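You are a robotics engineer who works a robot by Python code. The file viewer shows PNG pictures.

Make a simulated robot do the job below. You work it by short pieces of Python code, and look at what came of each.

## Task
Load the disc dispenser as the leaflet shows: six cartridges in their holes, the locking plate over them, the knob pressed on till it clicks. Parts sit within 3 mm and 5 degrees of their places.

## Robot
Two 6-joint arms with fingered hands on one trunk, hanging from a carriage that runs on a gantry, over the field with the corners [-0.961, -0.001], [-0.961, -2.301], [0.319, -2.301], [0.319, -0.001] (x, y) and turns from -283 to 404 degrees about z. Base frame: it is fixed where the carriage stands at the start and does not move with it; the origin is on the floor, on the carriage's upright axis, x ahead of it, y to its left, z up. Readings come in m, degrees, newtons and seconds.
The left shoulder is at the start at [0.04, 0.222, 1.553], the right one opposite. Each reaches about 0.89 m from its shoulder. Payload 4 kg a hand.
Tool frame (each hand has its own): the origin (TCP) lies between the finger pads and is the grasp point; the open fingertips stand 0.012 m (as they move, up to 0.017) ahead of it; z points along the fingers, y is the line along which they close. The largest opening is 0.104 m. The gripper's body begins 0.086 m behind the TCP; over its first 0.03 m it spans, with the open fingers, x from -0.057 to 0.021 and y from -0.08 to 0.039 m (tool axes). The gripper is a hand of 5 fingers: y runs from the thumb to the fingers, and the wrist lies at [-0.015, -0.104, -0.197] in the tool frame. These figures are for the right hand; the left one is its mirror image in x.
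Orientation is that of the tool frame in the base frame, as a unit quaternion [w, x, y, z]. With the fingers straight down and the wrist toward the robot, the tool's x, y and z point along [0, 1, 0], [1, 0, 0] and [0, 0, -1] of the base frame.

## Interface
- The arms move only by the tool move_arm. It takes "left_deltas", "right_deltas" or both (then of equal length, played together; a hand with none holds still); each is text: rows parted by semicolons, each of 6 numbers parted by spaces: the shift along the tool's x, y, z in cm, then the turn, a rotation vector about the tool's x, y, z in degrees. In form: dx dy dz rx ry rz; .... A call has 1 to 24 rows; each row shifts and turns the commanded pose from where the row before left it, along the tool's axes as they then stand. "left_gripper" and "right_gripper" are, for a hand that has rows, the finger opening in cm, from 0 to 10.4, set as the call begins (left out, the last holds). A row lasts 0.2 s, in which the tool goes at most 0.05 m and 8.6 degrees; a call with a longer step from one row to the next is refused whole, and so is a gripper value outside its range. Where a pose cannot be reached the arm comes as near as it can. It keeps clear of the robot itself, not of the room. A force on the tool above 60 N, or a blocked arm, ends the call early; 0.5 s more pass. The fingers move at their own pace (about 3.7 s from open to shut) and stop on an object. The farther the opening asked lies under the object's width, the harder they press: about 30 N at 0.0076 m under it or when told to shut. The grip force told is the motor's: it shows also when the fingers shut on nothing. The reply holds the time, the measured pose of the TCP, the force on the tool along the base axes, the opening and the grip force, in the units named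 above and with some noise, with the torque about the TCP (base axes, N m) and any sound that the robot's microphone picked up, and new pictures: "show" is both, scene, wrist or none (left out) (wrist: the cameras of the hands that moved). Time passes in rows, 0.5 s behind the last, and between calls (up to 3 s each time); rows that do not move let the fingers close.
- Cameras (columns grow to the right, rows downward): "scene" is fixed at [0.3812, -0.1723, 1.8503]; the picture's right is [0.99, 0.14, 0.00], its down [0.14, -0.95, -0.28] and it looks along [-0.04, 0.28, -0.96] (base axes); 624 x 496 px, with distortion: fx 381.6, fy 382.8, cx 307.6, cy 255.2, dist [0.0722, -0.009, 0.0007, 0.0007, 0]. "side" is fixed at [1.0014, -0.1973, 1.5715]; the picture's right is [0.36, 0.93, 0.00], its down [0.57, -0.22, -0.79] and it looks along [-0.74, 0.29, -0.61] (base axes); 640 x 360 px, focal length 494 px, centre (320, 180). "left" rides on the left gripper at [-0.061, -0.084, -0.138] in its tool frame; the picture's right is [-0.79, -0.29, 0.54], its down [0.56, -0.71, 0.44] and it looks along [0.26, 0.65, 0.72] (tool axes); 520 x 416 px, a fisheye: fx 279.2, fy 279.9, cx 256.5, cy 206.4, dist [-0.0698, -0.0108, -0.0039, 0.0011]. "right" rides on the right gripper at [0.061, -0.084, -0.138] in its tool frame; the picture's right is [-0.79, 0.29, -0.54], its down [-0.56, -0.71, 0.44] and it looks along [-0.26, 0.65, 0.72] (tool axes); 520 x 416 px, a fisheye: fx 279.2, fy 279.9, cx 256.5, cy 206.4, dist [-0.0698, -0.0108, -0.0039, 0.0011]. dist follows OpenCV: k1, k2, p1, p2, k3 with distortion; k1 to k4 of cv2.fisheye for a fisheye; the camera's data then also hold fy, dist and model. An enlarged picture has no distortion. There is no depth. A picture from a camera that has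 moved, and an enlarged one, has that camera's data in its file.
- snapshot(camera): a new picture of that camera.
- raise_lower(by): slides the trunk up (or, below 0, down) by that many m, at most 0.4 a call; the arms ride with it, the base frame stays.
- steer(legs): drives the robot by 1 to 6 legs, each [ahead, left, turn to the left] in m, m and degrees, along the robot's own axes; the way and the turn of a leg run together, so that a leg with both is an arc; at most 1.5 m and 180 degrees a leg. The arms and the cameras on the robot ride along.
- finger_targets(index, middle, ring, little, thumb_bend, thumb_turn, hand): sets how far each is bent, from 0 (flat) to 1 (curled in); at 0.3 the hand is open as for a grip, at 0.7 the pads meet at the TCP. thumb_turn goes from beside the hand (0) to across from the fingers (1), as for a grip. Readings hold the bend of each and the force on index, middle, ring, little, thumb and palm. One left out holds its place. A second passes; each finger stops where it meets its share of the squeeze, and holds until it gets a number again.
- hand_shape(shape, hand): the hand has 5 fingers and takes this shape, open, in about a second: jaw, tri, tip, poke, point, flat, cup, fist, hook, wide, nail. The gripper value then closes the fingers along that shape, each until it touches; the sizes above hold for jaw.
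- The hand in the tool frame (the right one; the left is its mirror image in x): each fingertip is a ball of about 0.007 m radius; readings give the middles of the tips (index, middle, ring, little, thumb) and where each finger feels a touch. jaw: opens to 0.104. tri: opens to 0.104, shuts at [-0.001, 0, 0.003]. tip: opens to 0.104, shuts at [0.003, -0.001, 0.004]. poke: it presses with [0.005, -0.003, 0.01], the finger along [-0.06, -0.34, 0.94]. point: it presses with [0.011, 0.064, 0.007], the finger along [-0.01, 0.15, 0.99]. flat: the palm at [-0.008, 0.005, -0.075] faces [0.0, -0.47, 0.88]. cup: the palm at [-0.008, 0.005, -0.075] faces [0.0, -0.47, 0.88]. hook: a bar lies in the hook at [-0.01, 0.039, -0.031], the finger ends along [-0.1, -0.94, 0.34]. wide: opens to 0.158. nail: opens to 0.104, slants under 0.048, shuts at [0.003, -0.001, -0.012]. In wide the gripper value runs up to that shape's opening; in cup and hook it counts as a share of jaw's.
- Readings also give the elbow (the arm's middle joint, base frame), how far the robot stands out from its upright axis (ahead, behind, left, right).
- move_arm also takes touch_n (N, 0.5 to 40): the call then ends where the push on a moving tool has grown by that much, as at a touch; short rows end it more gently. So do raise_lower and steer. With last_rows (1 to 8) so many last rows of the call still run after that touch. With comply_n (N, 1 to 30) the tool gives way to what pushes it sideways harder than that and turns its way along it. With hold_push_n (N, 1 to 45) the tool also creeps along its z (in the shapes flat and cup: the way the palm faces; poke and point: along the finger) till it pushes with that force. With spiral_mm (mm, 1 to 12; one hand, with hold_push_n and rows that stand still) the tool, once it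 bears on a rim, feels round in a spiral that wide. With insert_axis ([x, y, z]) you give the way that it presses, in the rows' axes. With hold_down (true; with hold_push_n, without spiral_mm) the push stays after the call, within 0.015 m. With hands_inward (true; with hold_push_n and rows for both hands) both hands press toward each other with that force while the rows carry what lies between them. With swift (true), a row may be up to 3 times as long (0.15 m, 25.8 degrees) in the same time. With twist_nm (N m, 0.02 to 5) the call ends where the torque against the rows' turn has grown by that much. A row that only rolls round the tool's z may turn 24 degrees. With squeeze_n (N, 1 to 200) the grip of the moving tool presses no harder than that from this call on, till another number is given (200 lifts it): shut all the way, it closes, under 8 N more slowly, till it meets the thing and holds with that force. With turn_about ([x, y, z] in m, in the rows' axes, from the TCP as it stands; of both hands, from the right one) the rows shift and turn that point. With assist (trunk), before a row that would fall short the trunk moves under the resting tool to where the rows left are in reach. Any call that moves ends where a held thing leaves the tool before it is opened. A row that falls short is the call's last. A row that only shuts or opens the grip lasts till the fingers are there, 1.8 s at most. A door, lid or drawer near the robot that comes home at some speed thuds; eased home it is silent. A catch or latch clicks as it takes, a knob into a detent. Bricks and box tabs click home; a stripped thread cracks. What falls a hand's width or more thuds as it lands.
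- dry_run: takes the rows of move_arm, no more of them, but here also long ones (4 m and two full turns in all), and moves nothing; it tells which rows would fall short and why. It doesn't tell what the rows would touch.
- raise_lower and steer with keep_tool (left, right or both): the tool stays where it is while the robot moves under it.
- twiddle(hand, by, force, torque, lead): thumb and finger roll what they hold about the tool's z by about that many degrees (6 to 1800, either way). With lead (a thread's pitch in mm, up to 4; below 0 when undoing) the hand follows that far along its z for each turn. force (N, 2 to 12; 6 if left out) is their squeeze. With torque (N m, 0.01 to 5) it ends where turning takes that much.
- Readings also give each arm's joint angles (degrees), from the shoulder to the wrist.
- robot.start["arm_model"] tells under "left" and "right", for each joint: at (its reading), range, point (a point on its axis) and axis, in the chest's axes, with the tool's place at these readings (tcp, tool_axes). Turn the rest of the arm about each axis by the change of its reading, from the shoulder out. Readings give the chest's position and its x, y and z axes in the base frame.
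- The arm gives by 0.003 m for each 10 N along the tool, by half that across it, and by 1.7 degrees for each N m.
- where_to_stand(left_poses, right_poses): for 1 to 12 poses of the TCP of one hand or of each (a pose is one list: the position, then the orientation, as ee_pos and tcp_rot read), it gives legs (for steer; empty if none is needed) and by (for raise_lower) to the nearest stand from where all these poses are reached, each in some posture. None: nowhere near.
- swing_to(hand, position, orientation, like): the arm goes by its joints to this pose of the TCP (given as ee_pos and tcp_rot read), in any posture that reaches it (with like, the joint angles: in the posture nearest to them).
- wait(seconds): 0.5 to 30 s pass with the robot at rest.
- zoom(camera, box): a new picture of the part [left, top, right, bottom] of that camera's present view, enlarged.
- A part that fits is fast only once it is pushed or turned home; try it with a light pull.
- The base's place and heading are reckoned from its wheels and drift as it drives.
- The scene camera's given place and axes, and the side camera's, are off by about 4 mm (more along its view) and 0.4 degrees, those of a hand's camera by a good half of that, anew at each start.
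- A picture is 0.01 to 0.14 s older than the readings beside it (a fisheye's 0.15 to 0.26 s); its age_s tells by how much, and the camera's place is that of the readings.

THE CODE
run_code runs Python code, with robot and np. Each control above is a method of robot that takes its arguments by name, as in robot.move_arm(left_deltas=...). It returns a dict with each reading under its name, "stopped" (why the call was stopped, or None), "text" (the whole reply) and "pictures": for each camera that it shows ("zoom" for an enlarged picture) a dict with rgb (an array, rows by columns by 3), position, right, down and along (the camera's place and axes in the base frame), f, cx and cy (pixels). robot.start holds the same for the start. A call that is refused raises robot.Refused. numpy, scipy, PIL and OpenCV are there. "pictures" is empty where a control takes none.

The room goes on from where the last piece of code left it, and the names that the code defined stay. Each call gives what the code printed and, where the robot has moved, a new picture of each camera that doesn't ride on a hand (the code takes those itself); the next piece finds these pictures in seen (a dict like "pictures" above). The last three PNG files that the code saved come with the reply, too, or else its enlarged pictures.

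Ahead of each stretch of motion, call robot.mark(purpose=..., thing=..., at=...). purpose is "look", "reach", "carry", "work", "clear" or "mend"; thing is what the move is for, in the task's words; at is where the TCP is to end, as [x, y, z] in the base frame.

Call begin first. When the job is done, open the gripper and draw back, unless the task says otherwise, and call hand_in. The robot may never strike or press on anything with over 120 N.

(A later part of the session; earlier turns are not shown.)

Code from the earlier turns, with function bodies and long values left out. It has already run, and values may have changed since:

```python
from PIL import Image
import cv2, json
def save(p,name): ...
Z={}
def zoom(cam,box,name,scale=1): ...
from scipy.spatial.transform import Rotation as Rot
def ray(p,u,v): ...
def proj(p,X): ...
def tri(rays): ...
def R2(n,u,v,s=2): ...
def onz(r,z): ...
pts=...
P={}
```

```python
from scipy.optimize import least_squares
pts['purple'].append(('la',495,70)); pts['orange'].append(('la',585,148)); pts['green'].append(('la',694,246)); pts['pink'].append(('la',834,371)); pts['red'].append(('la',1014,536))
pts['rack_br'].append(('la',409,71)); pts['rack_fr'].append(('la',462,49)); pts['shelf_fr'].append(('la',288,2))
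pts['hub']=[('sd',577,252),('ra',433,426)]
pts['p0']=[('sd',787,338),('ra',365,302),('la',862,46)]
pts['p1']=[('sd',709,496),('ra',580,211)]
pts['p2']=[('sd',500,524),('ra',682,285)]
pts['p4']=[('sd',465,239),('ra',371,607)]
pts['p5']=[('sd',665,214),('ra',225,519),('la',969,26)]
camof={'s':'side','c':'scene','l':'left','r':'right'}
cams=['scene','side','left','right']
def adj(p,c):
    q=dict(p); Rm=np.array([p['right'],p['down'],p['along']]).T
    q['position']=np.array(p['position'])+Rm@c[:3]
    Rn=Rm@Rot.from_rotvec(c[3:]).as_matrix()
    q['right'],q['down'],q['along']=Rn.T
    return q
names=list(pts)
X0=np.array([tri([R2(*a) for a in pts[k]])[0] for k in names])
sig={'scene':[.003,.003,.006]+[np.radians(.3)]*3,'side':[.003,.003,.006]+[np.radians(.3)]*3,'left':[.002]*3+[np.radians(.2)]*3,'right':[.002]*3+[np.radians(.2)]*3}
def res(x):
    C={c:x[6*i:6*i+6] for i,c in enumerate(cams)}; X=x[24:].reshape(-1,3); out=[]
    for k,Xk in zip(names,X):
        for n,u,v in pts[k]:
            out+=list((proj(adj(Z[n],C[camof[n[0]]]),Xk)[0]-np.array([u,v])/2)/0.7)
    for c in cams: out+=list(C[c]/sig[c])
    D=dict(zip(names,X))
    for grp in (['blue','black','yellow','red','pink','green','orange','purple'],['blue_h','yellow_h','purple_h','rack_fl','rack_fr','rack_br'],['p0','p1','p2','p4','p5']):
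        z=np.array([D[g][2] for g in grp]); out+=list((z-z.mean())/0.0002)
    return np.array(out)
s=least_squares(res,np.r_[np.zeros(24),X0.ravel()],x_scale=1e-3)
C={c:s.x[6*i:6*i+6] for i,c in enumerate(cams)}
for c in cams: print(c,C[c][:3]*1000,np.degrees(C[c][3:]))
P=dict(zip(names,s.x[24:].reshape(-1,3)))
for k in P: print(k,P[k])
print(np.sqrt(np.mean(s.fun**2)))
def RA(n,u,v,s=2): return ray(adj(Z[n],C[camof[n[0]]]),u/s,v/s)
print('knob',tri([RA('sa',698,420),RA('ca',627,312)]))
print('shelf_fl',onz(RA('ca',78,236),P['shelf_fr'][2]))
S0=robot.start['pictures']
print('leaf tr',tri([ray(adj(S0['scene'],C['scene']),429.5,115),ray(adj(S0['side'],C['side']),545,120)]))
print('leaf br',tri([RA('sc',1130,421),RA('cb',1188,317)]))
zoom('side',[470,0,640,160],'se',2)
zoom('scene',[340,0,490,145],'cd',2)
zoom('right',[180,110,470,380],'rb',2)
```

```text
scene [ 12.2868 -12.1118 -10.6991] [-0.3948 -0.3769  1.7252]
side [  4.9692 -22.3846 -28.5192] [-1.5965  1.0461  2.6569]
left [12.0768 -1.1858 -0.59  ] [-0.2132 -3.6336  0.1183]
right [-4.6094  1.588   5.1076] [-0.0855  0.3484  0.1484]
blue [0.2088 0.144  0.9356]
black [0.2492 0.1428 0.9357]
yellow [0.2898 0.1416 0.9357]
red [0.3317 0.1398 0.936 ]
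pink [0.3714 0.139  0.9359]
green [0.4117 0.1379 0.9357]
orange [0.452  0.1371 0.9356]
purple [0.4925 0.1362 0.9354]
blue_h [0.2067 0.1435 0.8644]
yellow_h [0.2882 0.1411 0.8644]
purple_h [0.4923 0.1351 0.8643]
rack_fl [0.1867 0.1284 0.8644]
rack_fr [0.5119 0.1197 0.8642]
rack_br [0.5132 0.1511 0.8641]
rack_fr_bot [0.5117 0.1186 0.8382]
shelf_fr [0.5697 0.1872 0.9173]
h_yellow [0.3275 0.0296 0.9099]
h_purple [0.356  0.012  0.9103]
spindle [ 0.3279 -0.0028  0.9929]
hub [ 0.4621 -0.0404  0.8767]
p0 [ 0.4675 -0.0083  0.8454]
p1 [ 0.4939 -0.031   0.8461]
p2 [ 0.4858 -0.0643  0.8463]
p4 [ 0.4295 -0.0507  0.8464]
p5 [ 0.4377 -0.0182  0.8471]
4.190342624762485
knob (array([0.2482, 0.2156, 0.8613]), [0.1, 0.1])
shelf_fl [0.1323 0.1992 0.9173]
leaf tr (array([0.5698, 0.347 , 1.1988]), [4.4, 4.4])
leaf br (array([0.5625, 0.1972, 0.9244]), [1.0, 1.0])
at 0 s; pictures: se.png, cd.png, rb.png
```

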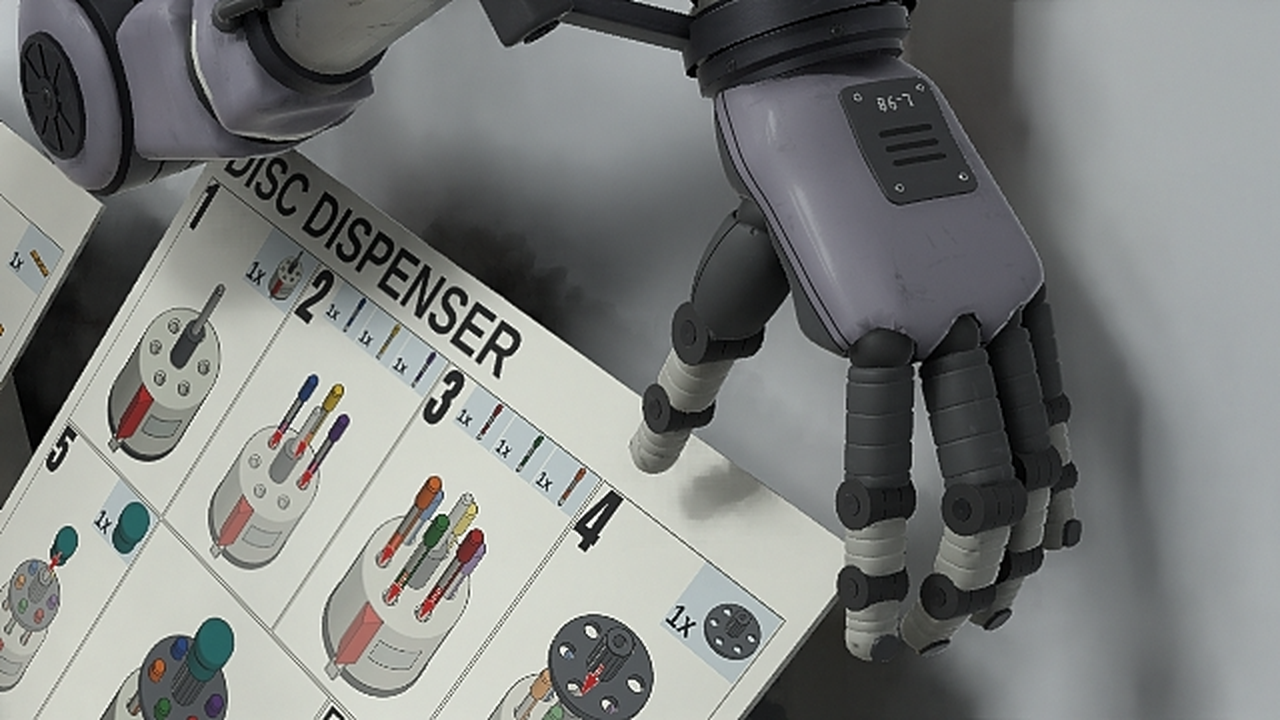

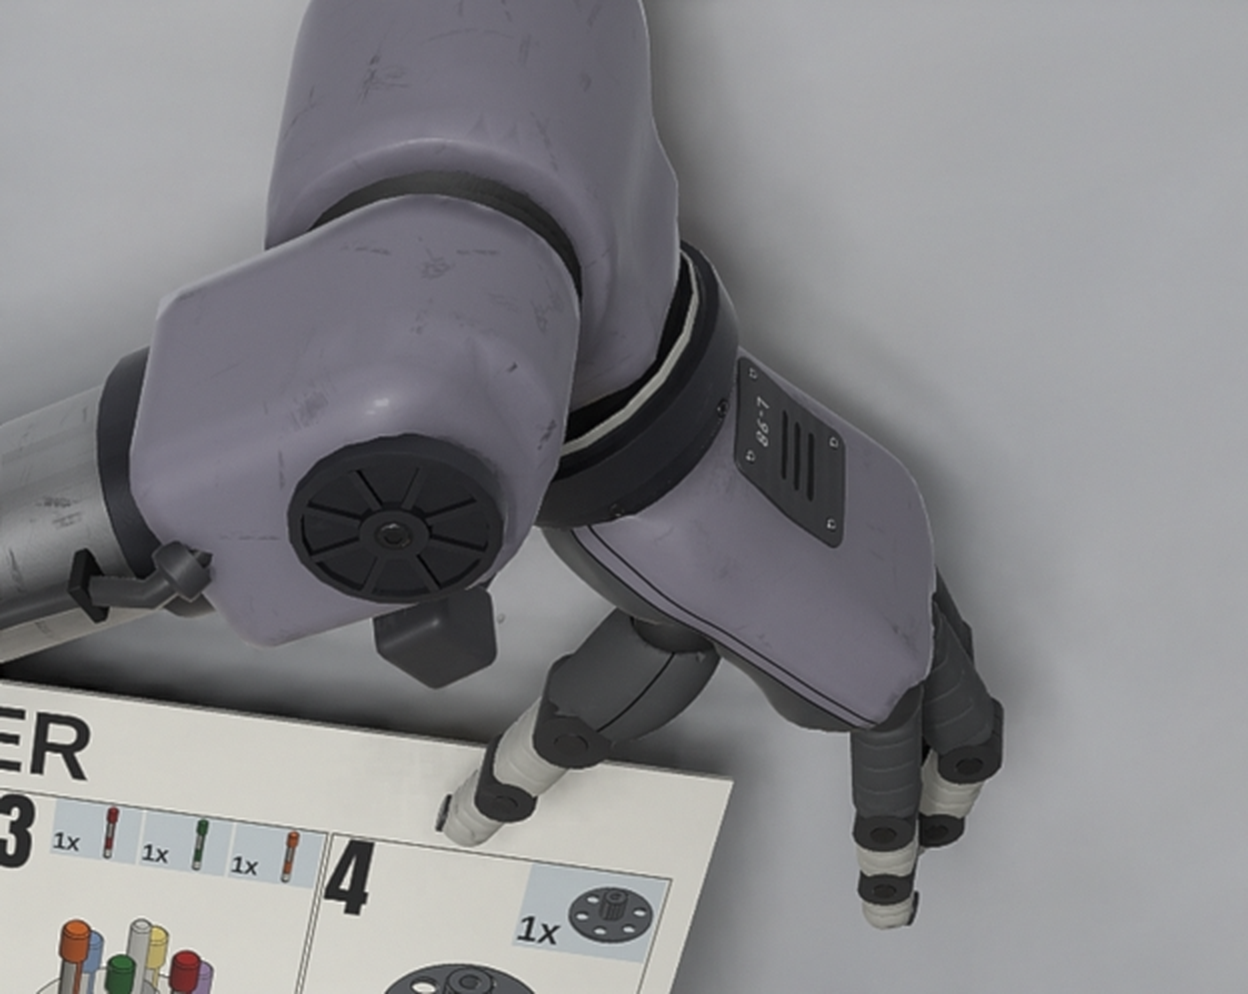

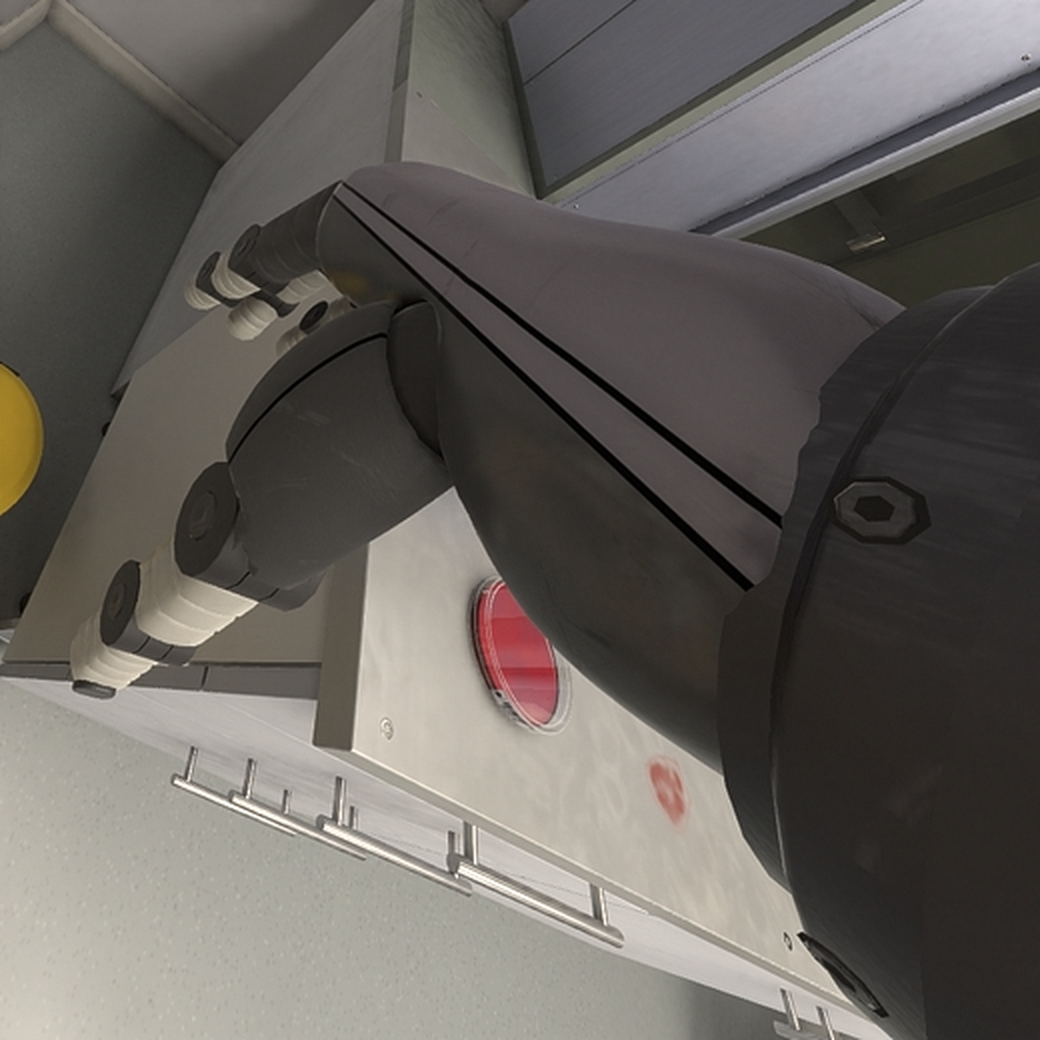

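```python
for k in names:
    v=pts[k]
    if any(a[0]=='la' for a in v):
        X,e=tri([R2(*a) for a in v if a[0]!='la'])
        a=[a for a in v if a[0]=='la'][0]
        print(k,X,e,proj(Z['la'],X)*2,a[1:], onz(R2(*a),X[2]), proj(S0['left'],onz(R2(*a),X[2])))
for k in ['hub','p0','p1','p2','p4','p5']:
    print(k,tri([R2(*a) for a in pts[k] if a[0]!='la']))
im=Image.fromarray(S0['left']['rgb']).crop((400,200,520,360)).resize((960,1280),Image.BICUBIC); im.save('t.png')
```

```text
red [0.3252 0.1223 0.9525] [4.6, 4.6] [[1040.9474  508.5225]] (1014, 536) [0.3213 0.1332 0.9525] [[506.5811 349.9837]]
pink [0.3643 0.1226 0.9519] [4.5, 4.5] [[853.0222 348.0124]] (834, 371) [0.3604 0.1324 0.9519] [[501.9991 331.1085]]
green [0.4038 0.1226 0.9516] [4.6, 4.6] [[709.8561 224.4494]] (694, 246) [0.3995 0.1326 0.9516] [[494.8087 311.2731]]
orange [0.4432 0.123  0.9516] [4.4, 4.4] [[597.4013 127.8374]] (585, 148) [0.4384 0.1327 0.9516] [[485.679  290.5358]]
purple [0.4825 0.1233 0.9511] [4.5, 4.5] [[506.4194  50.23  ]] (495, 70) [0.4771 0.1336 0.9511] [[474.3185 269.951 ]]
rack_fr [0.5023 0.1079 0.886 ] [4.7, 4.7] [[470.0327  32.9473]] (462, 49) [0.4966 0.1176 0.886 ] [[468.7338 264.0395]]
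rack_br [0.5024 0.1383 0.8862] [4.3, 4.3] [[417.2339  56.8514]] (409, 71) [0.4976 0.1474 0.8862] [[455.9669 274.7364]]
shelf_fr [0.556  0.174  0.9381] [4.9, 4.9] [[293.0517 -10.7345]] (288, 2) [0.5508 0.1813 0.9381] [[426.4261 252.6073]]
p0 [ 0.4695 -0.0147  0.8662] [2.6, 2.6] [[769.4701 -17.4295]] (862, 46) [ 0.4333 -0.0118  0.8662] [[523.0464 247.9942]]
p5 [ 0.4392 -0.0247  0.8666] [2.8, 2.8] [[878.3661  22.2299]] (969, 26) [ 0.4265 -0.0431  0.8666] [[531.643  239.9146]]
hub (array([ 0.4619, -0.0459,  0.8918]), [3.0, 3.0])
p0 (array([ 0.4695, -0.0147,  0.8662]), [2.6, 2.6])
p1 (array([ 0.4927, -0.0358,  0.8642]), [2.7, 2.7])
p2 (array([ 0.4851, -0.0674,  0.8621]), [2.9, 2.9])
p4 (array([ 0.4304, -0.0558,  0.863 ]), [3.1, 3.1])
p5 (array([ 0.4392, -0.0247,  0.8666]), [2.8, 2.8])
at 0 s; pictures: t.png
```

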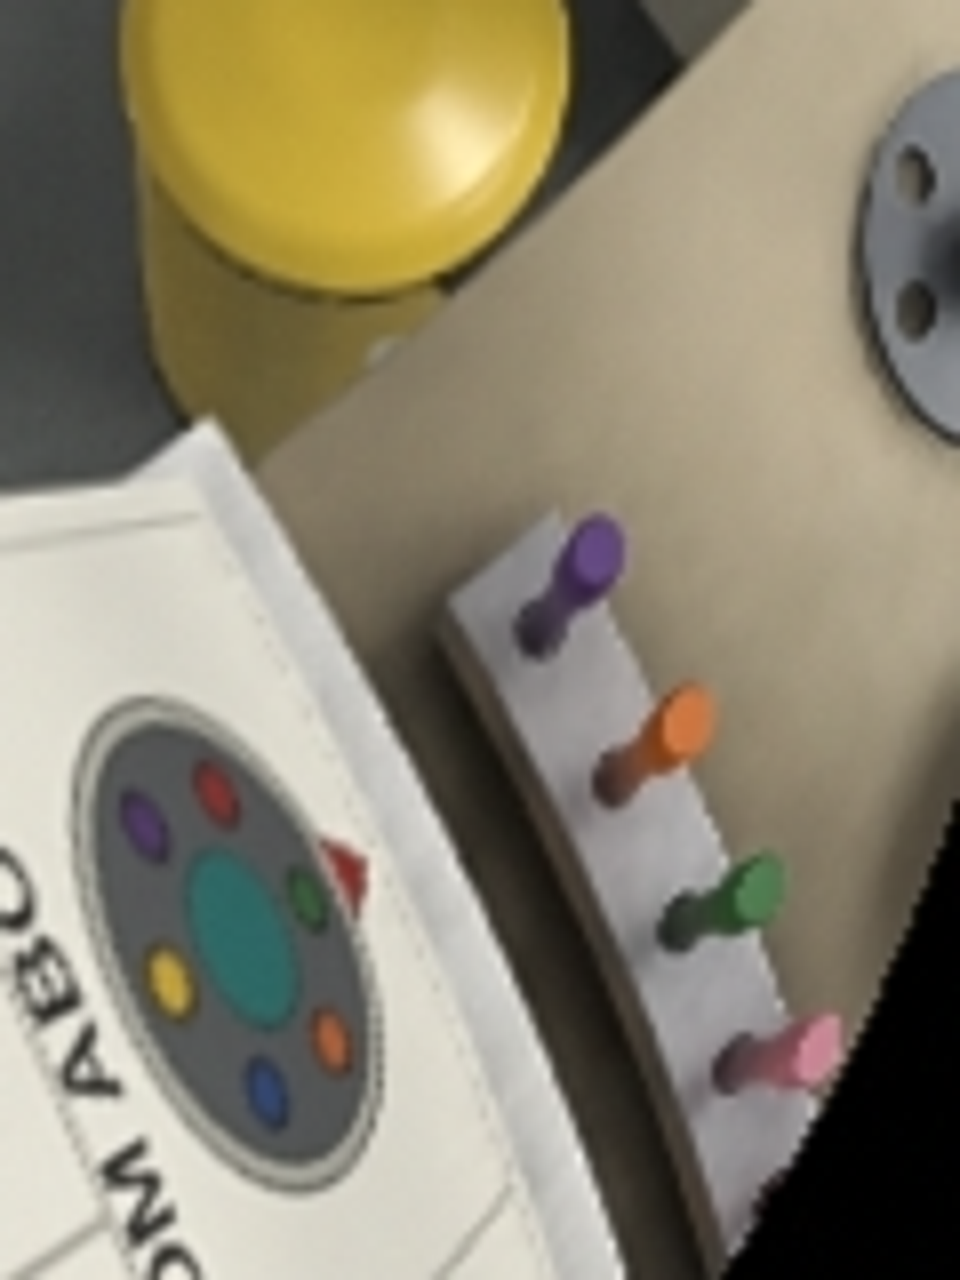

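```python
pts['p0']=[('sd',787,338),('ra',365,302)]
pts['p4']=[('sd',465,239),('ra',371,607),('la',969,26)]
pts['p5']=[('sd',665,214),('ra',225,519),('la',862,46)]
pts['leaf_tr']=[('cd',734,779)]
hp={'i_dip':[('se',852,587),('cd',882,890)],'i_pip':[('se',851,502),('cd',881,834)],'t_ip':[('se',656,407),('cd',505,803)],'t_mcp':[('se',687,333),('cd',571,744)],
    'm_pip':[('se',963,508),('cd',968,766)],'m_dip':[('se',940,596),('cd',938,831)],'scr1':[('se',858,97),('cd',753,373)],'scr2':[('se',900,188),('cd',834,442)],'scr3':[('se',964,176),('cd',834,442)]}
hp['scr1']=[('se',858,97),('cd',750,457)]; hp['scr2']=[('se',900,188),('cd',831,524)]; hp['scr4']=[('se',920,87),('cd',753,373)]
pts.pop('leaf_tr'); pts.update(hp)
names=list(pts)
X0=np.array([tri([R2(*a) for a in pts[k]])[0] for k in names])
s=least_squares(res,np.r_[np.zeros(24),X0.ravel()],x_scale=1e-3)
C={c:s.x[6*i:6*i+6] for i,c in enumerate(cams)}
for c in cams: print(c,C[c][:3]*1000,np.degrees(C[c][3:]))
P=dict(zip(names,s.x[24:].reshape(-1,3)))
def q2R(q): return Rot.from_quat([q[1],q[2],q[3],q[0]]).as_matrix()
def R2q(R): q=Rot.from_matrix(R).as_quat(); return [q[3],q[0],q[1],q[2]]
RL=q2R(robot.start['left_tcp_rot']); pL=np.array(robot.start['left_ee_pos'])
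for k in P: print(k,P[k], RL.T@(P[k]-pL) if k in hp else '')
print(np.sqrt(np.mean(s.fun**2)))
print('knob',tri([RA('sa',698,420),RA('ca',627,312)]))
print('shelf_fl',onz(RA('ca',78,236),P['shelf_fr'][2]))
print('leaf tr',tri([RA('cd',734,779),ray(adj(S0['left'],C['left']),238,270)]))
print('leaf br',tri([RA('sc',1130,421),RA('cb',1188,317)]))
print('idx tip',RL.T@(tri([RA('se',872,635),RA('cd',888,903)])[0]-pL),'thumb',RL.T@(tri([RA('se',655,448),RA('cd',470,818)])[0]-pL))
print('idx mcp',RL.T@(tri([RA('se',882,345),RA('cd',886,700)])[0]-pL))
```

```text
scene [-2.395   1.0466 -4.8722] [-0.023  -0.1659  0.1739]
side [4.0006 1.6302 1.4565] [0.0636 0.1856 0.0964]
left [ 0.5907 -1.8808  0.049 ] [ 0.086   0.0217 -0.1312]
right [-0.9842  0.5023 -0.8057] [-0.0219 -0.0569  0.0118]
blue [0.2008 0.1278 0.9438] 
black [0.2405 0.1278 0.9438] 
yellow [0.2804 0.1278 0.9438] 
red [0.3203 0.1278 0.9439] 
pink [0.3601 0.1277 0.9439] 
green [0.4002 0.1276 0.9438] 
orange [0.4401 0.1277 0.9439] 
purple [0.48   0.1278 0.9438] 
blue_h [0.2005 0.1274 0.8779] 
yellow_h [0.2804 0.1275 0.8778] 
purple_h [0.4802 0.1275 0.8778] 
rack_fl [0.1815 0.1121 0.8778] 
rack_fr [0.4996 0.1122 0.8778] 
rack_br [0.4999 0.143  0.8779] 
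rack_fr_bot [0.4999 0.1124 0.8529] 
shelf_fr [0.5545 0.1783 0.9312] 
h_yellow [0.3202 0.0209 0.9138] 
h_purple [0.3488 0.0045 0.9134] 
spindle [ 0.3202 -0.0116  0.9904] 
hub [ 0.4594 -0.0414  0.8858] 
p0 [ 0.4664 -0.0093  0.8582] 
p1 [ 0.4909 -0.0313  0.8582] 
p2 [ 0.484  -0.0635  0.8582] 
p4 [ 0.4282 -0.0516  0.8582] 
p5 [ 0.4352 -0.0193  0.8582] 
i_dip [0.5862 0.2938 1.2155] [-0.0188  0.0475 -0.013 ]
i_pip [0.5774 0.2927 1.24  ] [-0.0199  0.0387 -0.0375]
t_ip [0.4816 0.3015 1.223 ] [-0.0111 -0.0571 -0.0205]
t_mcp [0.4919 0.2971 1.2552] [-0.0155 -0.0468 -0.0527]
m_pip [0.5979 0.3135 1.2446] [ 0.0009  0.0592 -0.0421]
m_dip [0.6004 0.3139 1.2162] [ 0.0013  0.0617 -0.0137]
scr1 [0.5129 0.3182 1.3356] [ 0.0056 -0.0258 -0.1331]
scr2 [0.5376 0.3184 1.3174] [ 0.0058 -0.0011 -0.1149]
scr3 [0.5373 0.3424 1.3174] [ 0.0298 -0.0014 -0.1149]
scr4 [0.5123 0.3422 1.3355] [ 0.0296 -0.0264 -0.133 ]
0.4482805530554974
knob (array([0.2395, 0.198 , 0.878 ]), [0.0, 0.0])
shelf_fl [0.1263 0.1787 0.9312]
leaf tr (array([0.5472, 0.3324, 1.1997]), [2.9, 2.9])
leaf br (array([0.5467, 0.1886, 0.937 ]), [0.3, 0.3])
idx tip [-0.0119  0.0541  0.0016] thumb [-0.0017 -0.063  -0.0003]
idx mcp [-0.0124  0.0252 -0.0801]
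at 0 s; pictures: none, as the robot has not moved
```

```python
AM=robot.start['arm_model']
def fk(side,q):
    m=AM[side]; R=np.eye(3); t=np.zeros(3); pts_=[]
    for i in range(7):
        p=np.array(m['point'][i]); a=np.array(m['axis'][i]); pts_.append(R@p+t)
        if np.linalg.norm(a)>0:
            Ri=Rot.from_rotvec(a/np.linalg.norm(a)*np.radians(q[i]-m['at'][i])).as_matrix()
            t=t+R@(p-Ri@p); R=R@Ri
    return R@np.array(m['tcp'])+t, R@np.array(m['tool_axes']).T, np.array(pts_)
IDX=[0,1,3,4,5,6]
def ik(side,p,R,q0=None):
    m=AM[side]; q=np.array(m['at'] if q0 is None else q0,float); rg=np.array(m['range'])[IDX]
    def f(x):
        q[IDX]=x; pp,RR,_=fk(side,q)
        return np.r_[(pp-p)*1000,np.degrees(Rot.from_matrix(RR@R.T).as_rotvec())*3]
    s=least_squares(f,np.clip(q[IDX],rg[:,0]+.1,rg[:,1]-.1),bounds=(rg[:,0],rg[:,1]),max_nfev=40)
    q[IDX]=s.x; return q.copy(),np.linalg.norm(s.fun)
def Rz(a): return Rot.from_euler('z',a,degrees=True).as_matrix()
RD=np.array([[0,1,0],[1,0,0],[0,0,-1.]]).T
def down(psi): return Rz(psi)@RD
def tochest(st,p,R): Q=Rz(st[3]); return Q.T@(np.array(p)-np.array(st[:3])),Q.T@R
DC=np.array([0.3202,-0.0118])
ALPHA=dict(purple=30,yellow=90,blue=150,orange=210,green=270,red=330)
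def hole(c): a=np.radians(ALPHA[c]); return DC+0.033*np.array([np.cos(a),np.sin(a)])
print('cabinet corner',tri([ray(adj(S0['scene'],C['scene']),385,455),ray(adj(S0['right'],C['right']),308,381)]), onz(ray(adj(S0['scene'],C['scene']),358,422),0))
print('wall',onz(ray(adj(S0['scene'],C['scene']),500,281),0))
print('table corner',onz(RA('ra',981,72),0.853))
def evalst(st,plan):
    print('stand',st)
    for c,side,psi in plan:
        for nm,p in (('pick',np.r_[P[c][:2],0.939]),('pickup',np.r_[P[c][:2],1.06]),('over',np.r_[hole(c),1.06]),('put',np.r_[hole(c),0.952])):
            q,e=ik(side,*tochest(st,p,down(psi)),q0=[20,10,0,70,0,-50,0])
            print('  ',c,side,psi,nm,np.round(q[IDX]),round(e,1))
evalst([0.32,-0.48,1.553,90],[('yellow','left',30),('yellow','right',150),('blue','left',60),('purple','right',120),('green','right',30),('red','right',60),('orange','left',120)])
evalst([0.08,-0.42,1.553,60],[('yellow','left',20),('blue','left',60),('purple','right',120),('green','right',20),('red','right',60),('orange','left',110)])
```

```text
cabinet corner (array([ 0.5802, -0.3377,  0.831 ]), [3.6, 3.6]) [ 0.6236 -0.3602  0.    ]
wall [1.2427 0.3697 0.    ]
table corner [ 0.5584 -0.1055  0.853 ]
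stand [0.32, -0.48, 1.553, 90]
   yellow left 30 pick [ 47. -12.  15.  31. -41. -72.] 12.0
   yellow left 30 pickup [ 34. -15.  59.  18. -72. -56.] 0.0
   yellow left 30 over [ 16. -23.  84.  12. -81. -57.] 13.3
   yellow left 30 put [ 17. -21.  64.  12. -61. -62.] 0.0
   yellow right 150 pick [ 46. -19.  14.  23. -33. -65.] 24.8
   yellow right 150 pickup [ 38. -23.  49.  11. -64. -52.] 0.0
   yellow right 150 over [ 16. -23.  84.  12. -81. -58.] 13.1
   yellow right 150 put [ 17. -21.  64.  13. -61. -62.] 0.0
   blue left 60 pick [ 31.  -9.  41.  13. -40. -35.] 0.0
   blue left 60 pickup [ 25. -12.  73.   6. -65. -29.] 0.0
   blue left 60 over [  7. -23.  94.   5. -72. -35.] 32.2
   blue left 60 put [  6. -23.  74.  -2. -49. -33.] 6.3
   purple right 120 pick [ 30.  -5.  44.  18. -42. -39.] 0.0
   purple right 120 pickup [ 25.  -7.  75.  11. -67. -30.] 0.0
   purple right 120 over [  7. -23.  94.   5. -72. -35.] 32.0
   purple right 120 put [  6. -23.  74.  -2. -49. -33.] 6.1
   green right 30 pick [ 43. -20.   2. -67. -51. 118.] 25.1
   green right 30 pickup [ 42. -23.  28. -52. -73.  91.] 25.1
   green right 30 over [ 18. -23.  73. -24. -92.  64.] 139.1
   green right 30 put [ 20. -23.  42. -40. -65.  84.] 107.7
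   red right 60 pick [ 41. -23.   2. -78. -38. 103.] 19.5
   red right 60 pickup [ 42. -23.  31. -35. -57.  56.] 63.3
   red right 60 over [  5. -23.  92. -15. -73.  24.] 103.0
   red right 60 put [ -4. -23.  57. -93. -26.  96.] 61.2
   orange left 120 pick [  37.  -23.    2. -106.  -23.  130.] 79.4
   orange left 120 pickup [ 58. -23.   2. -11. -37.  50.] 123.4
   orange left 120 over [  5. -23.  92. -15. -73.  24.] 103.2
   orange left 120 put [ -4. -23.  57. -93. -26.  96.] 61.3
stand [0.08, -0.42, 1.553, 60]
   yellow left 20 pick [ 25. -10.  52.  17. -48. -46.] 0.0
   yellow left 20 pickup [ 21. -14.  79.  10. -71. -39.] 0.0
   yellow left 20 over [ 12. -23.  88.   7. -74. -42.] 25.4
   yellow left 20 put [ 11. -23.  69.   1. -51. -42.] 0.0
   blue left 60 pick [ 10. -12.  67. -16. -41.   7.] 0.0
   blue left 60 pickup [  9. -16.  91. -16. -63.  -0.] 0.0
   blue left 60 over [  4. -23.  94.  -4. -67.  -7.] 67.4
   blue left 60 put [  4. -23.  72. -16. -41.   2.] 39.2
   purple right 120 pick [ 48. -10.  16.  33. -36. -75.] 50.1
   purple right 120 pickup [ 59.  -9.  16.  30. -54. -66.] 2.9
   purple right 120 over [ 15. -23.  87.   9. -82. -58.] 2.9
   purple right 120 put [ 16. -18.  66.  15. -63. -62.] 0.0
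   green right 20 pick [ 42. -23.   2. -76. -40. 109.] 41.7
   green right 20 pickup [ 56. -23.   2. -48. -49.  85.] 48.8
   green right 20 over [  8. -23.  88. -18. -78.  36.] 116.9
   green right 20 put [ -4. -23.  54. -98. -29. 109.] 73.6
   red right 60 pick [ 39. -23.   2. -89. -20.  89.] 17.2
   red right 60 pickup [ 37. -23.  43.  -6. -52.   8.] 77.8
   red right 60 over [  4. -23.  95.  -5. -67.  -7.] 63.2
   red right 60 put [  3. -23.  72. -18. -41.   2.] 35.0
   orange left 110 pick [ 43. -23.   2. -76. -37. 119.] 76.5
   orange left 110 pickup [ 56. -23.   2. -44. -45.  92.] 75.8
   orange left 110 over [ 13. -23.  81. -22. -84.  50.] 126.6
   orange left 110 put [ 11. -23.  52. -47. -51.  75.] 94.3
at 0 s; pictures: none, as the robot has not moved
```

```python
robot.mark(purpose='reach',thing='blue cartridge',at=[0.2005,0.1277,0.939])
r=robot.hand_shape(shape='tip',hand='right'); print(r['text']); LAST=r
zoom('right',[180,110,400,380],'rb',2)
zoom('side',[170,260,330,360],'se',2)
zoom('scene',[370,330,474,412],'cd',2)
```

```text
time_s: 0.9
left_ee_pos: [0.5387, 0.3127, 1.2025]
left_tcp_rot: [0.0, 0.707, 0.707, 0.0]
left_force: [0.3, 0.4, -1.2]
left_torque: [0.0, -0.01, -0.02]
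left_width: 0.1035
left_grip_force: 0.0
left_shape: jaw
left_bend: [0.3, 0.3, 0.3, 0.3, 0.3, 0.98]
left_finger forces: [0.1, 0.0, 0.0, 0.1, 0.1, 0.0]
left_fingertips: [[-0.0108, 0.058, 0.0034], [0.0107, 0.0596, 0.0042], [0.0306, 0.0596, -0.0004], [0.055, 0.0552, -0.0179], [-0.0005, -0.0584, 0.0018]]
left_joint angles: [16.7, 9.4, 0.0, 110.5, 8.8, -90.0, 3.2]
left_elbow: [0.1693, 0.2787, 1.2338]
right_ee_pos: [0.6091, -0.1307, 0.9813]
right_tcp_rot: [0.001, 0.708, 0.706, 0.0]
right_force: [0.5, 0.2, 0.1]
right_torque: [0.0, -0.02, 0.02]
right_width: 0.099
right_grip_force: 0.0
right_shape: tip
right_bend: [0.32, 0.9, 0.93, 0.92, 0.3, 0.98]
right_finger forces: [0.0, 0.0, 0.0, 0.0, 0.1, 0.0]
right_fingertips: [[0.0104, 0.0574, 0.0038], [-0.01, -0.0034, -0.0438], [-0.0259, -0.0075, -0.0533], [-0.0411, -0.0101, -0.0556], [-0.0002, -0.059, 0.0012]]
right_joint angles: [23.6, -14.8, 0.0, 53.9, -21.7, -42.1, 13.0]
right_elbow: [0.2, -0.1343, 1.261]
trunk travel left (down, up): [-0.726, 0.074]
robot x, y, heading: [0.0015, -0.0014, 0.0]
stands out: [0.675, 0.094, 0.376, 0.291]
chest position: [-0.0001, -0.002, 1.5527]
chest axes: [[1.0, 0.0, 0.0], [0.0, 1.0, 0.0], [0.0, 0.0, 1.0]]
at 1 s; pictures: scene, side, rb.png, se.png, cd.png
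```

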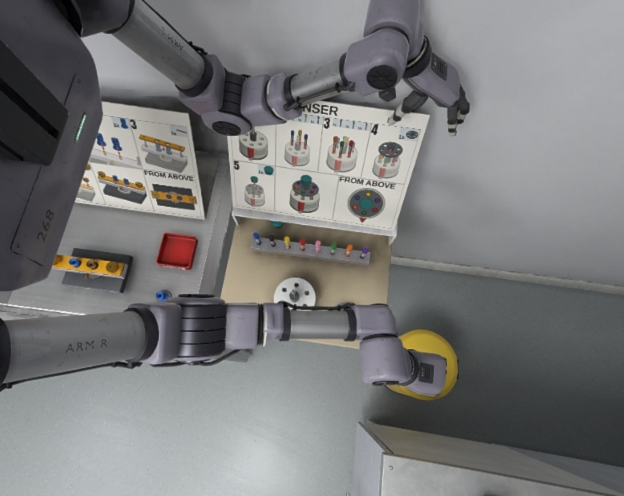

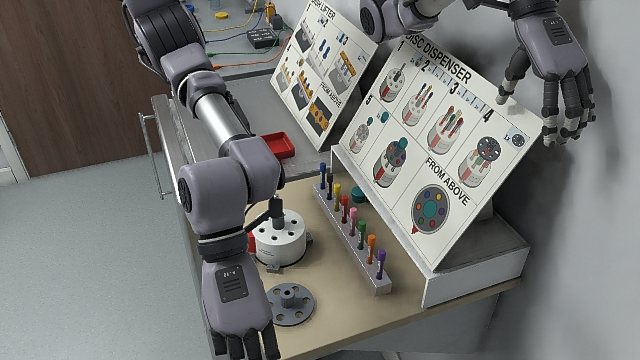

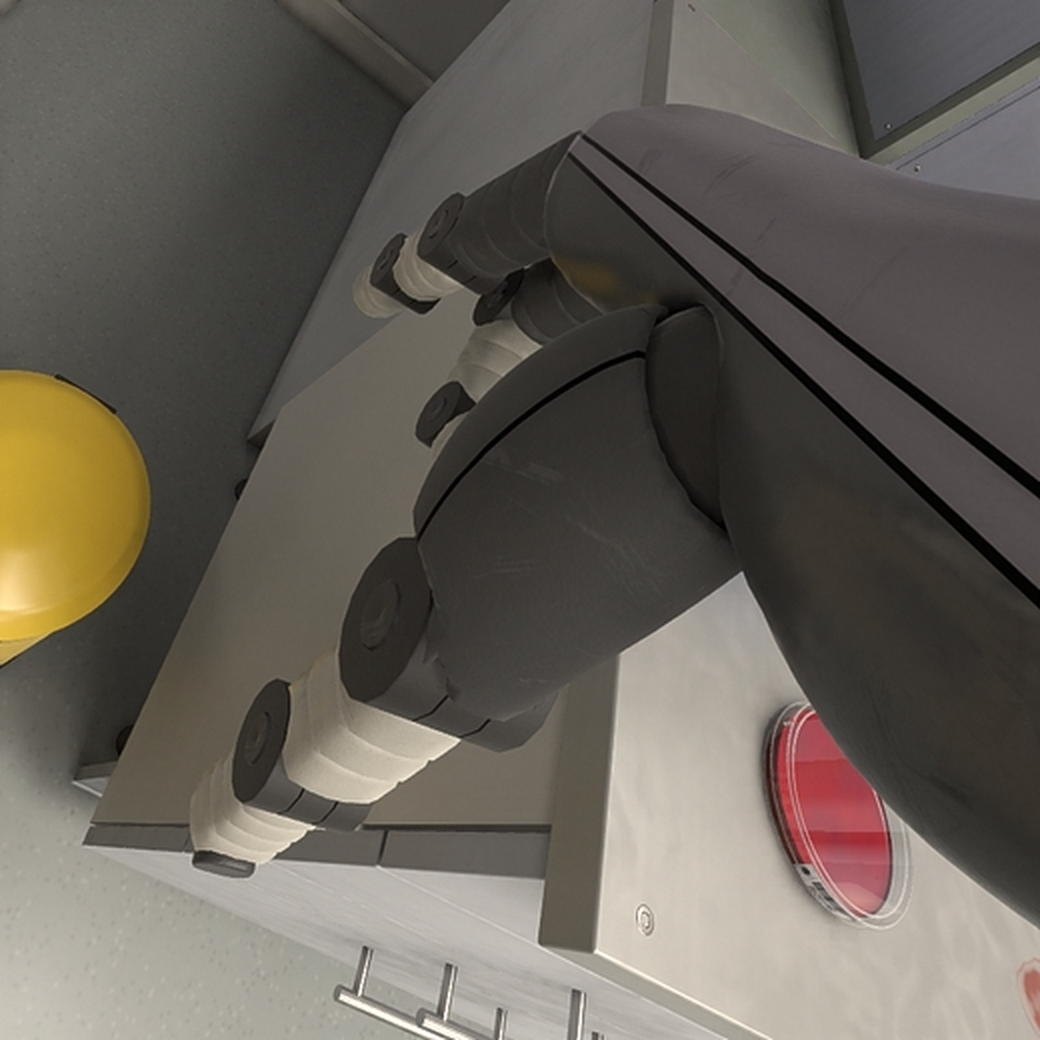

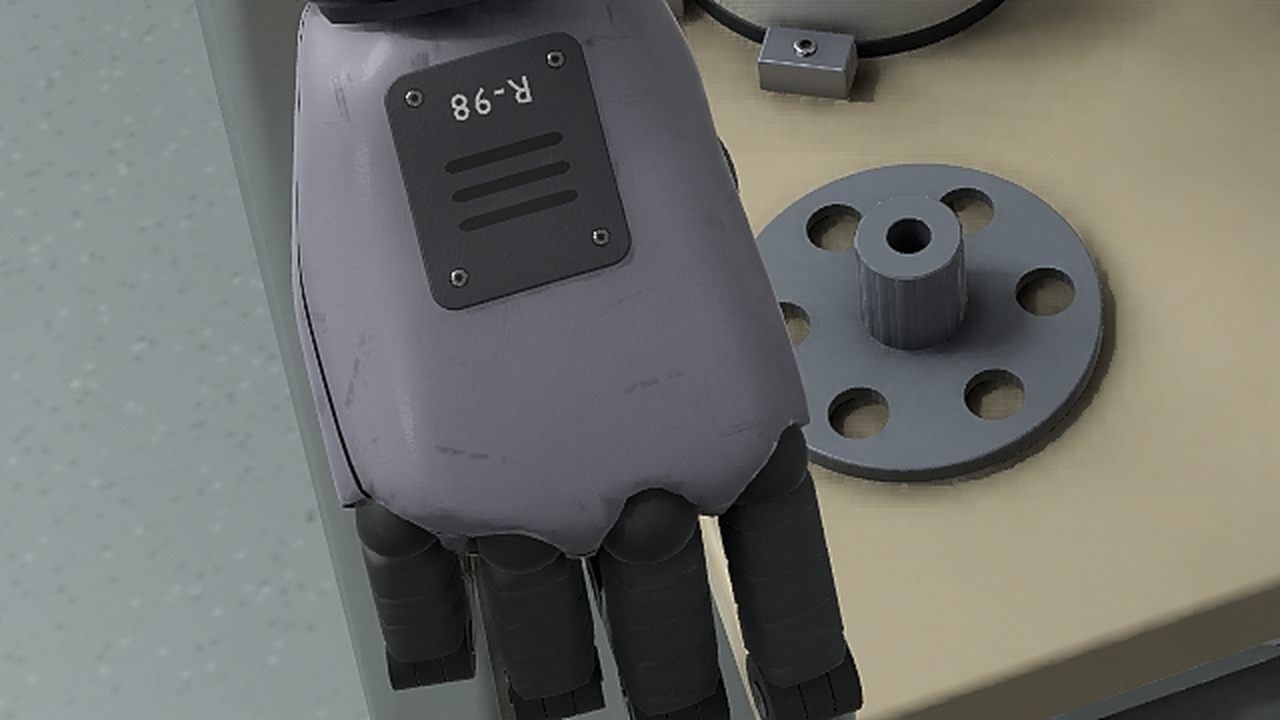

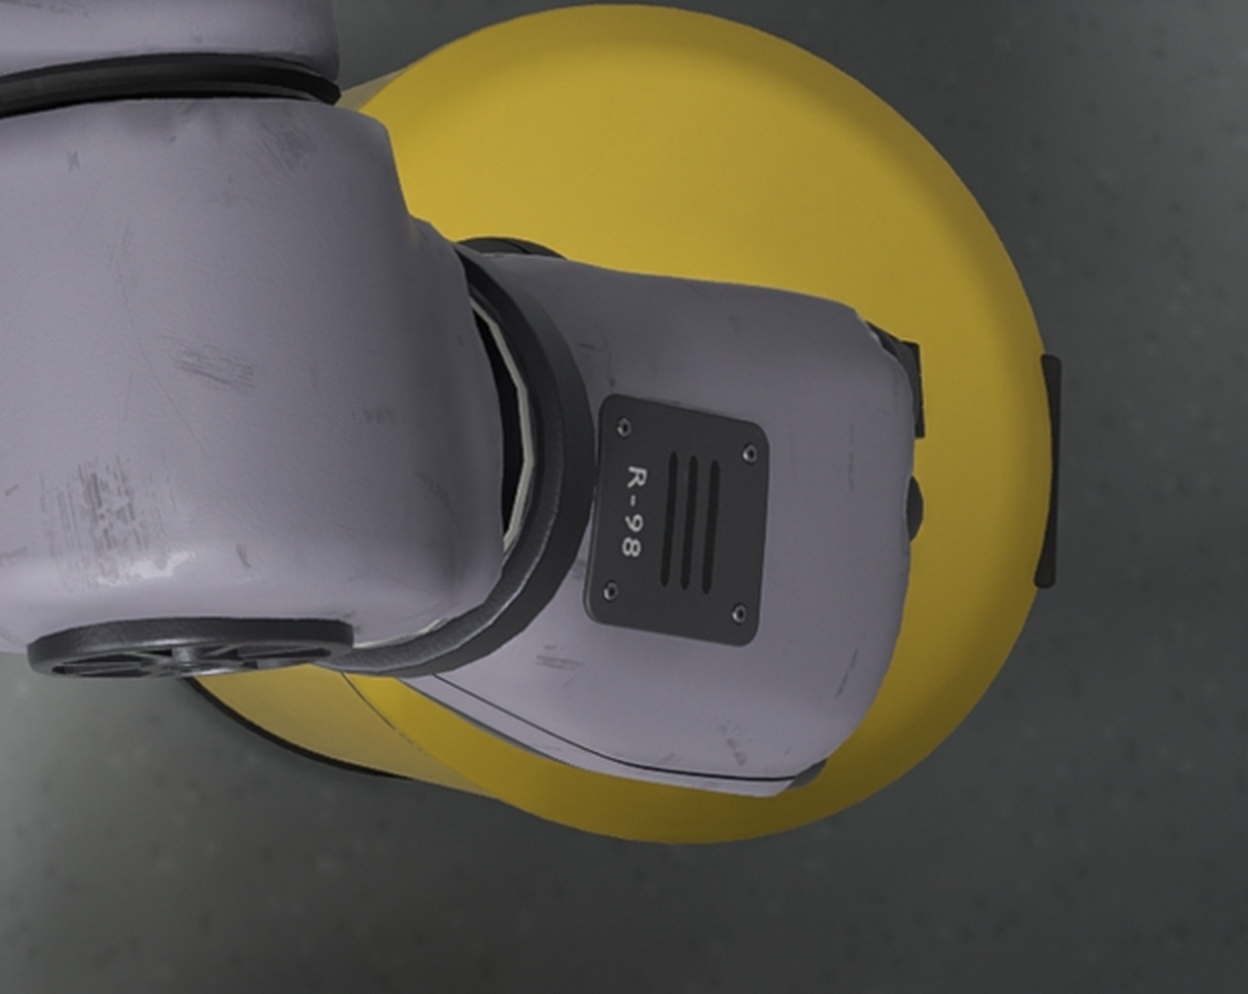

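```python
RR_=q2R(LAST['right_tcp_rot']); pR_=np.array(LAST['right_ee_pos'])
def toolpt(n,u,v,x):
    o,d=RA(n,u,v); o=RR_.T@(o-pR_); d=RR_.T@d; return o+d*(x-o[0])/d[0]
for nm,u,v,x in [('m_pip',496,294,-0.001),('m_dip',437,413,-0.0015),('i_pip',441,228,.02),('i_dip',388,266,.019),('t_mcp',379,612,.0145),('t_ip',257,738,.010)]:
    print(nm,toolpt('rb',u,v,x))
for nm,u,v,x in [('i_mcp',765,470,.011),('m_mcp',650,520,-0.01),('r_mcp',520,530,-0.03),('l_mcp',398,520,-0.048)]:
    o,d=RA('se',u,v); o=RR_.T@(o-pR_); d=RR_.T@d; print(nm,[o+d*(y-o[1])/d[1] for y in (0.02,0.03)])
# sizes
def dia(n,a,b,X):
    o,d1=RA(n,*a); o,d2=RA(n,*b); L=np.linalg.norm(X-o); return np.linalg.norm(d1-d2)*L
print('cap',dia('sa',(443,385),(515,385),P['yellow']),'body',dia('sa',(447,590),(498,590),P['yellow_h']),'rackhole',dia('sa',(439,616),(504,616),P['yellow_h']))
print('hole',dia('sb',(668,350),(714,350),P['h_purple']),dia('sb',(661,347),(721,347),P['h_purple']),'spindle',dia('sb',(552,50),(595,50),P['spindle']),'collar',dia('sb',(539,270),(637,270),P['spindle']-[0,0,.06]))
print('platehole',dia('sd',(741,338),(834,338),P['p0']),'bore',dia('sd',(542,252),(612,252),P['hub']),'hub',dia('sd',(495,255),(661,255),P['hub']))
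K0=np.array([0.2395,0.198,0.878])
print('knob',2*dia('sa',(618,432),(698,432),K0),dia('sa',(629,510),(774,510),K0),dia('ca',(545,315),(708,332),K0))
print('knob base',onz(RA('sa',701,551),0.853),onz(RA('ca',633,406),0.853))
def zat(n,u,v,xy):
    o,d=RA(n,u,v); t=(np.array(xy)-o[:2])@d[:2]/(d[:2]@d[:2]); return o+d*t
print('collar top',zat('cc',532,492,DC),'cap bottom',zat('sa',478,458,P['yellow'][:2]+0.007*np.array([.91,-.41])))
print('shelf under',zat('sc',1095,507,P['shelf_fr'][:2]))
print('knob rim',zat('sa',700,507,K0[:2]+0.0175*np.array([.89,-.46])),zat('sa',700,477,K0[:2]+0.0175*np.array([.89,-.46])))
```

```text
m_pip [-0.001   0.0382 -0.0337]
m_dip [-0.0015  0.0108 -0.0228]
i_pip [ 0.02    0.0332 -0.0427]
i_dip [ 0.019   0.0403 -0.0196]
t_mcp [ 0.0145 -0.0461 -0.053 ]
t_ip [ 0.01   -0.057  -0.0203]
i_mcp [array([ 0.0135,  0.02  , -0.0683]), array([ 0.0115,  0.03  , -0.0822])]
m_mcp [array([-0.0072,  0.02  , -0.0646]), array([-0.0087,  0.03  , -0.0786])]
r_mcp [array([-0.0291,  0.02  , -0.073 ]), array([-0.03  ,  0.03  , -0.0867])]
l_mcp [array([-0.0482,  0.02  , -0.0856]), array([-0.0486,  0.03  , -0.099 ])]
cap 0.014249553142713998 body 0.010501460517096745 rackhole 0.01338035298608416
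hole 0.0109119100191005 0.014233908730491351 spindle 0.009845292981505925 collar 0.023336146193344894
platehole 0.014991420751153268 bore 0.010996395704946831 hub 0.026072389496619195
knob 0.03447154861944958 0.031183092063777777 0.03723514876302662
knob base [0.2531 0.1937 0.853 ] [0.241  0.1845 0.853 ]
collar top [ 0.3205 -0.0117  0.9413] cap bottom [0.2869 0.1252 0.9255]
shelf under [0.5546 0.1784 0.9259]
knob rim [0.2558 0.1914 0.8683] [0.2556 0.191  0.8766]
at 1 s; pictures: none, as the robot has not moved
```

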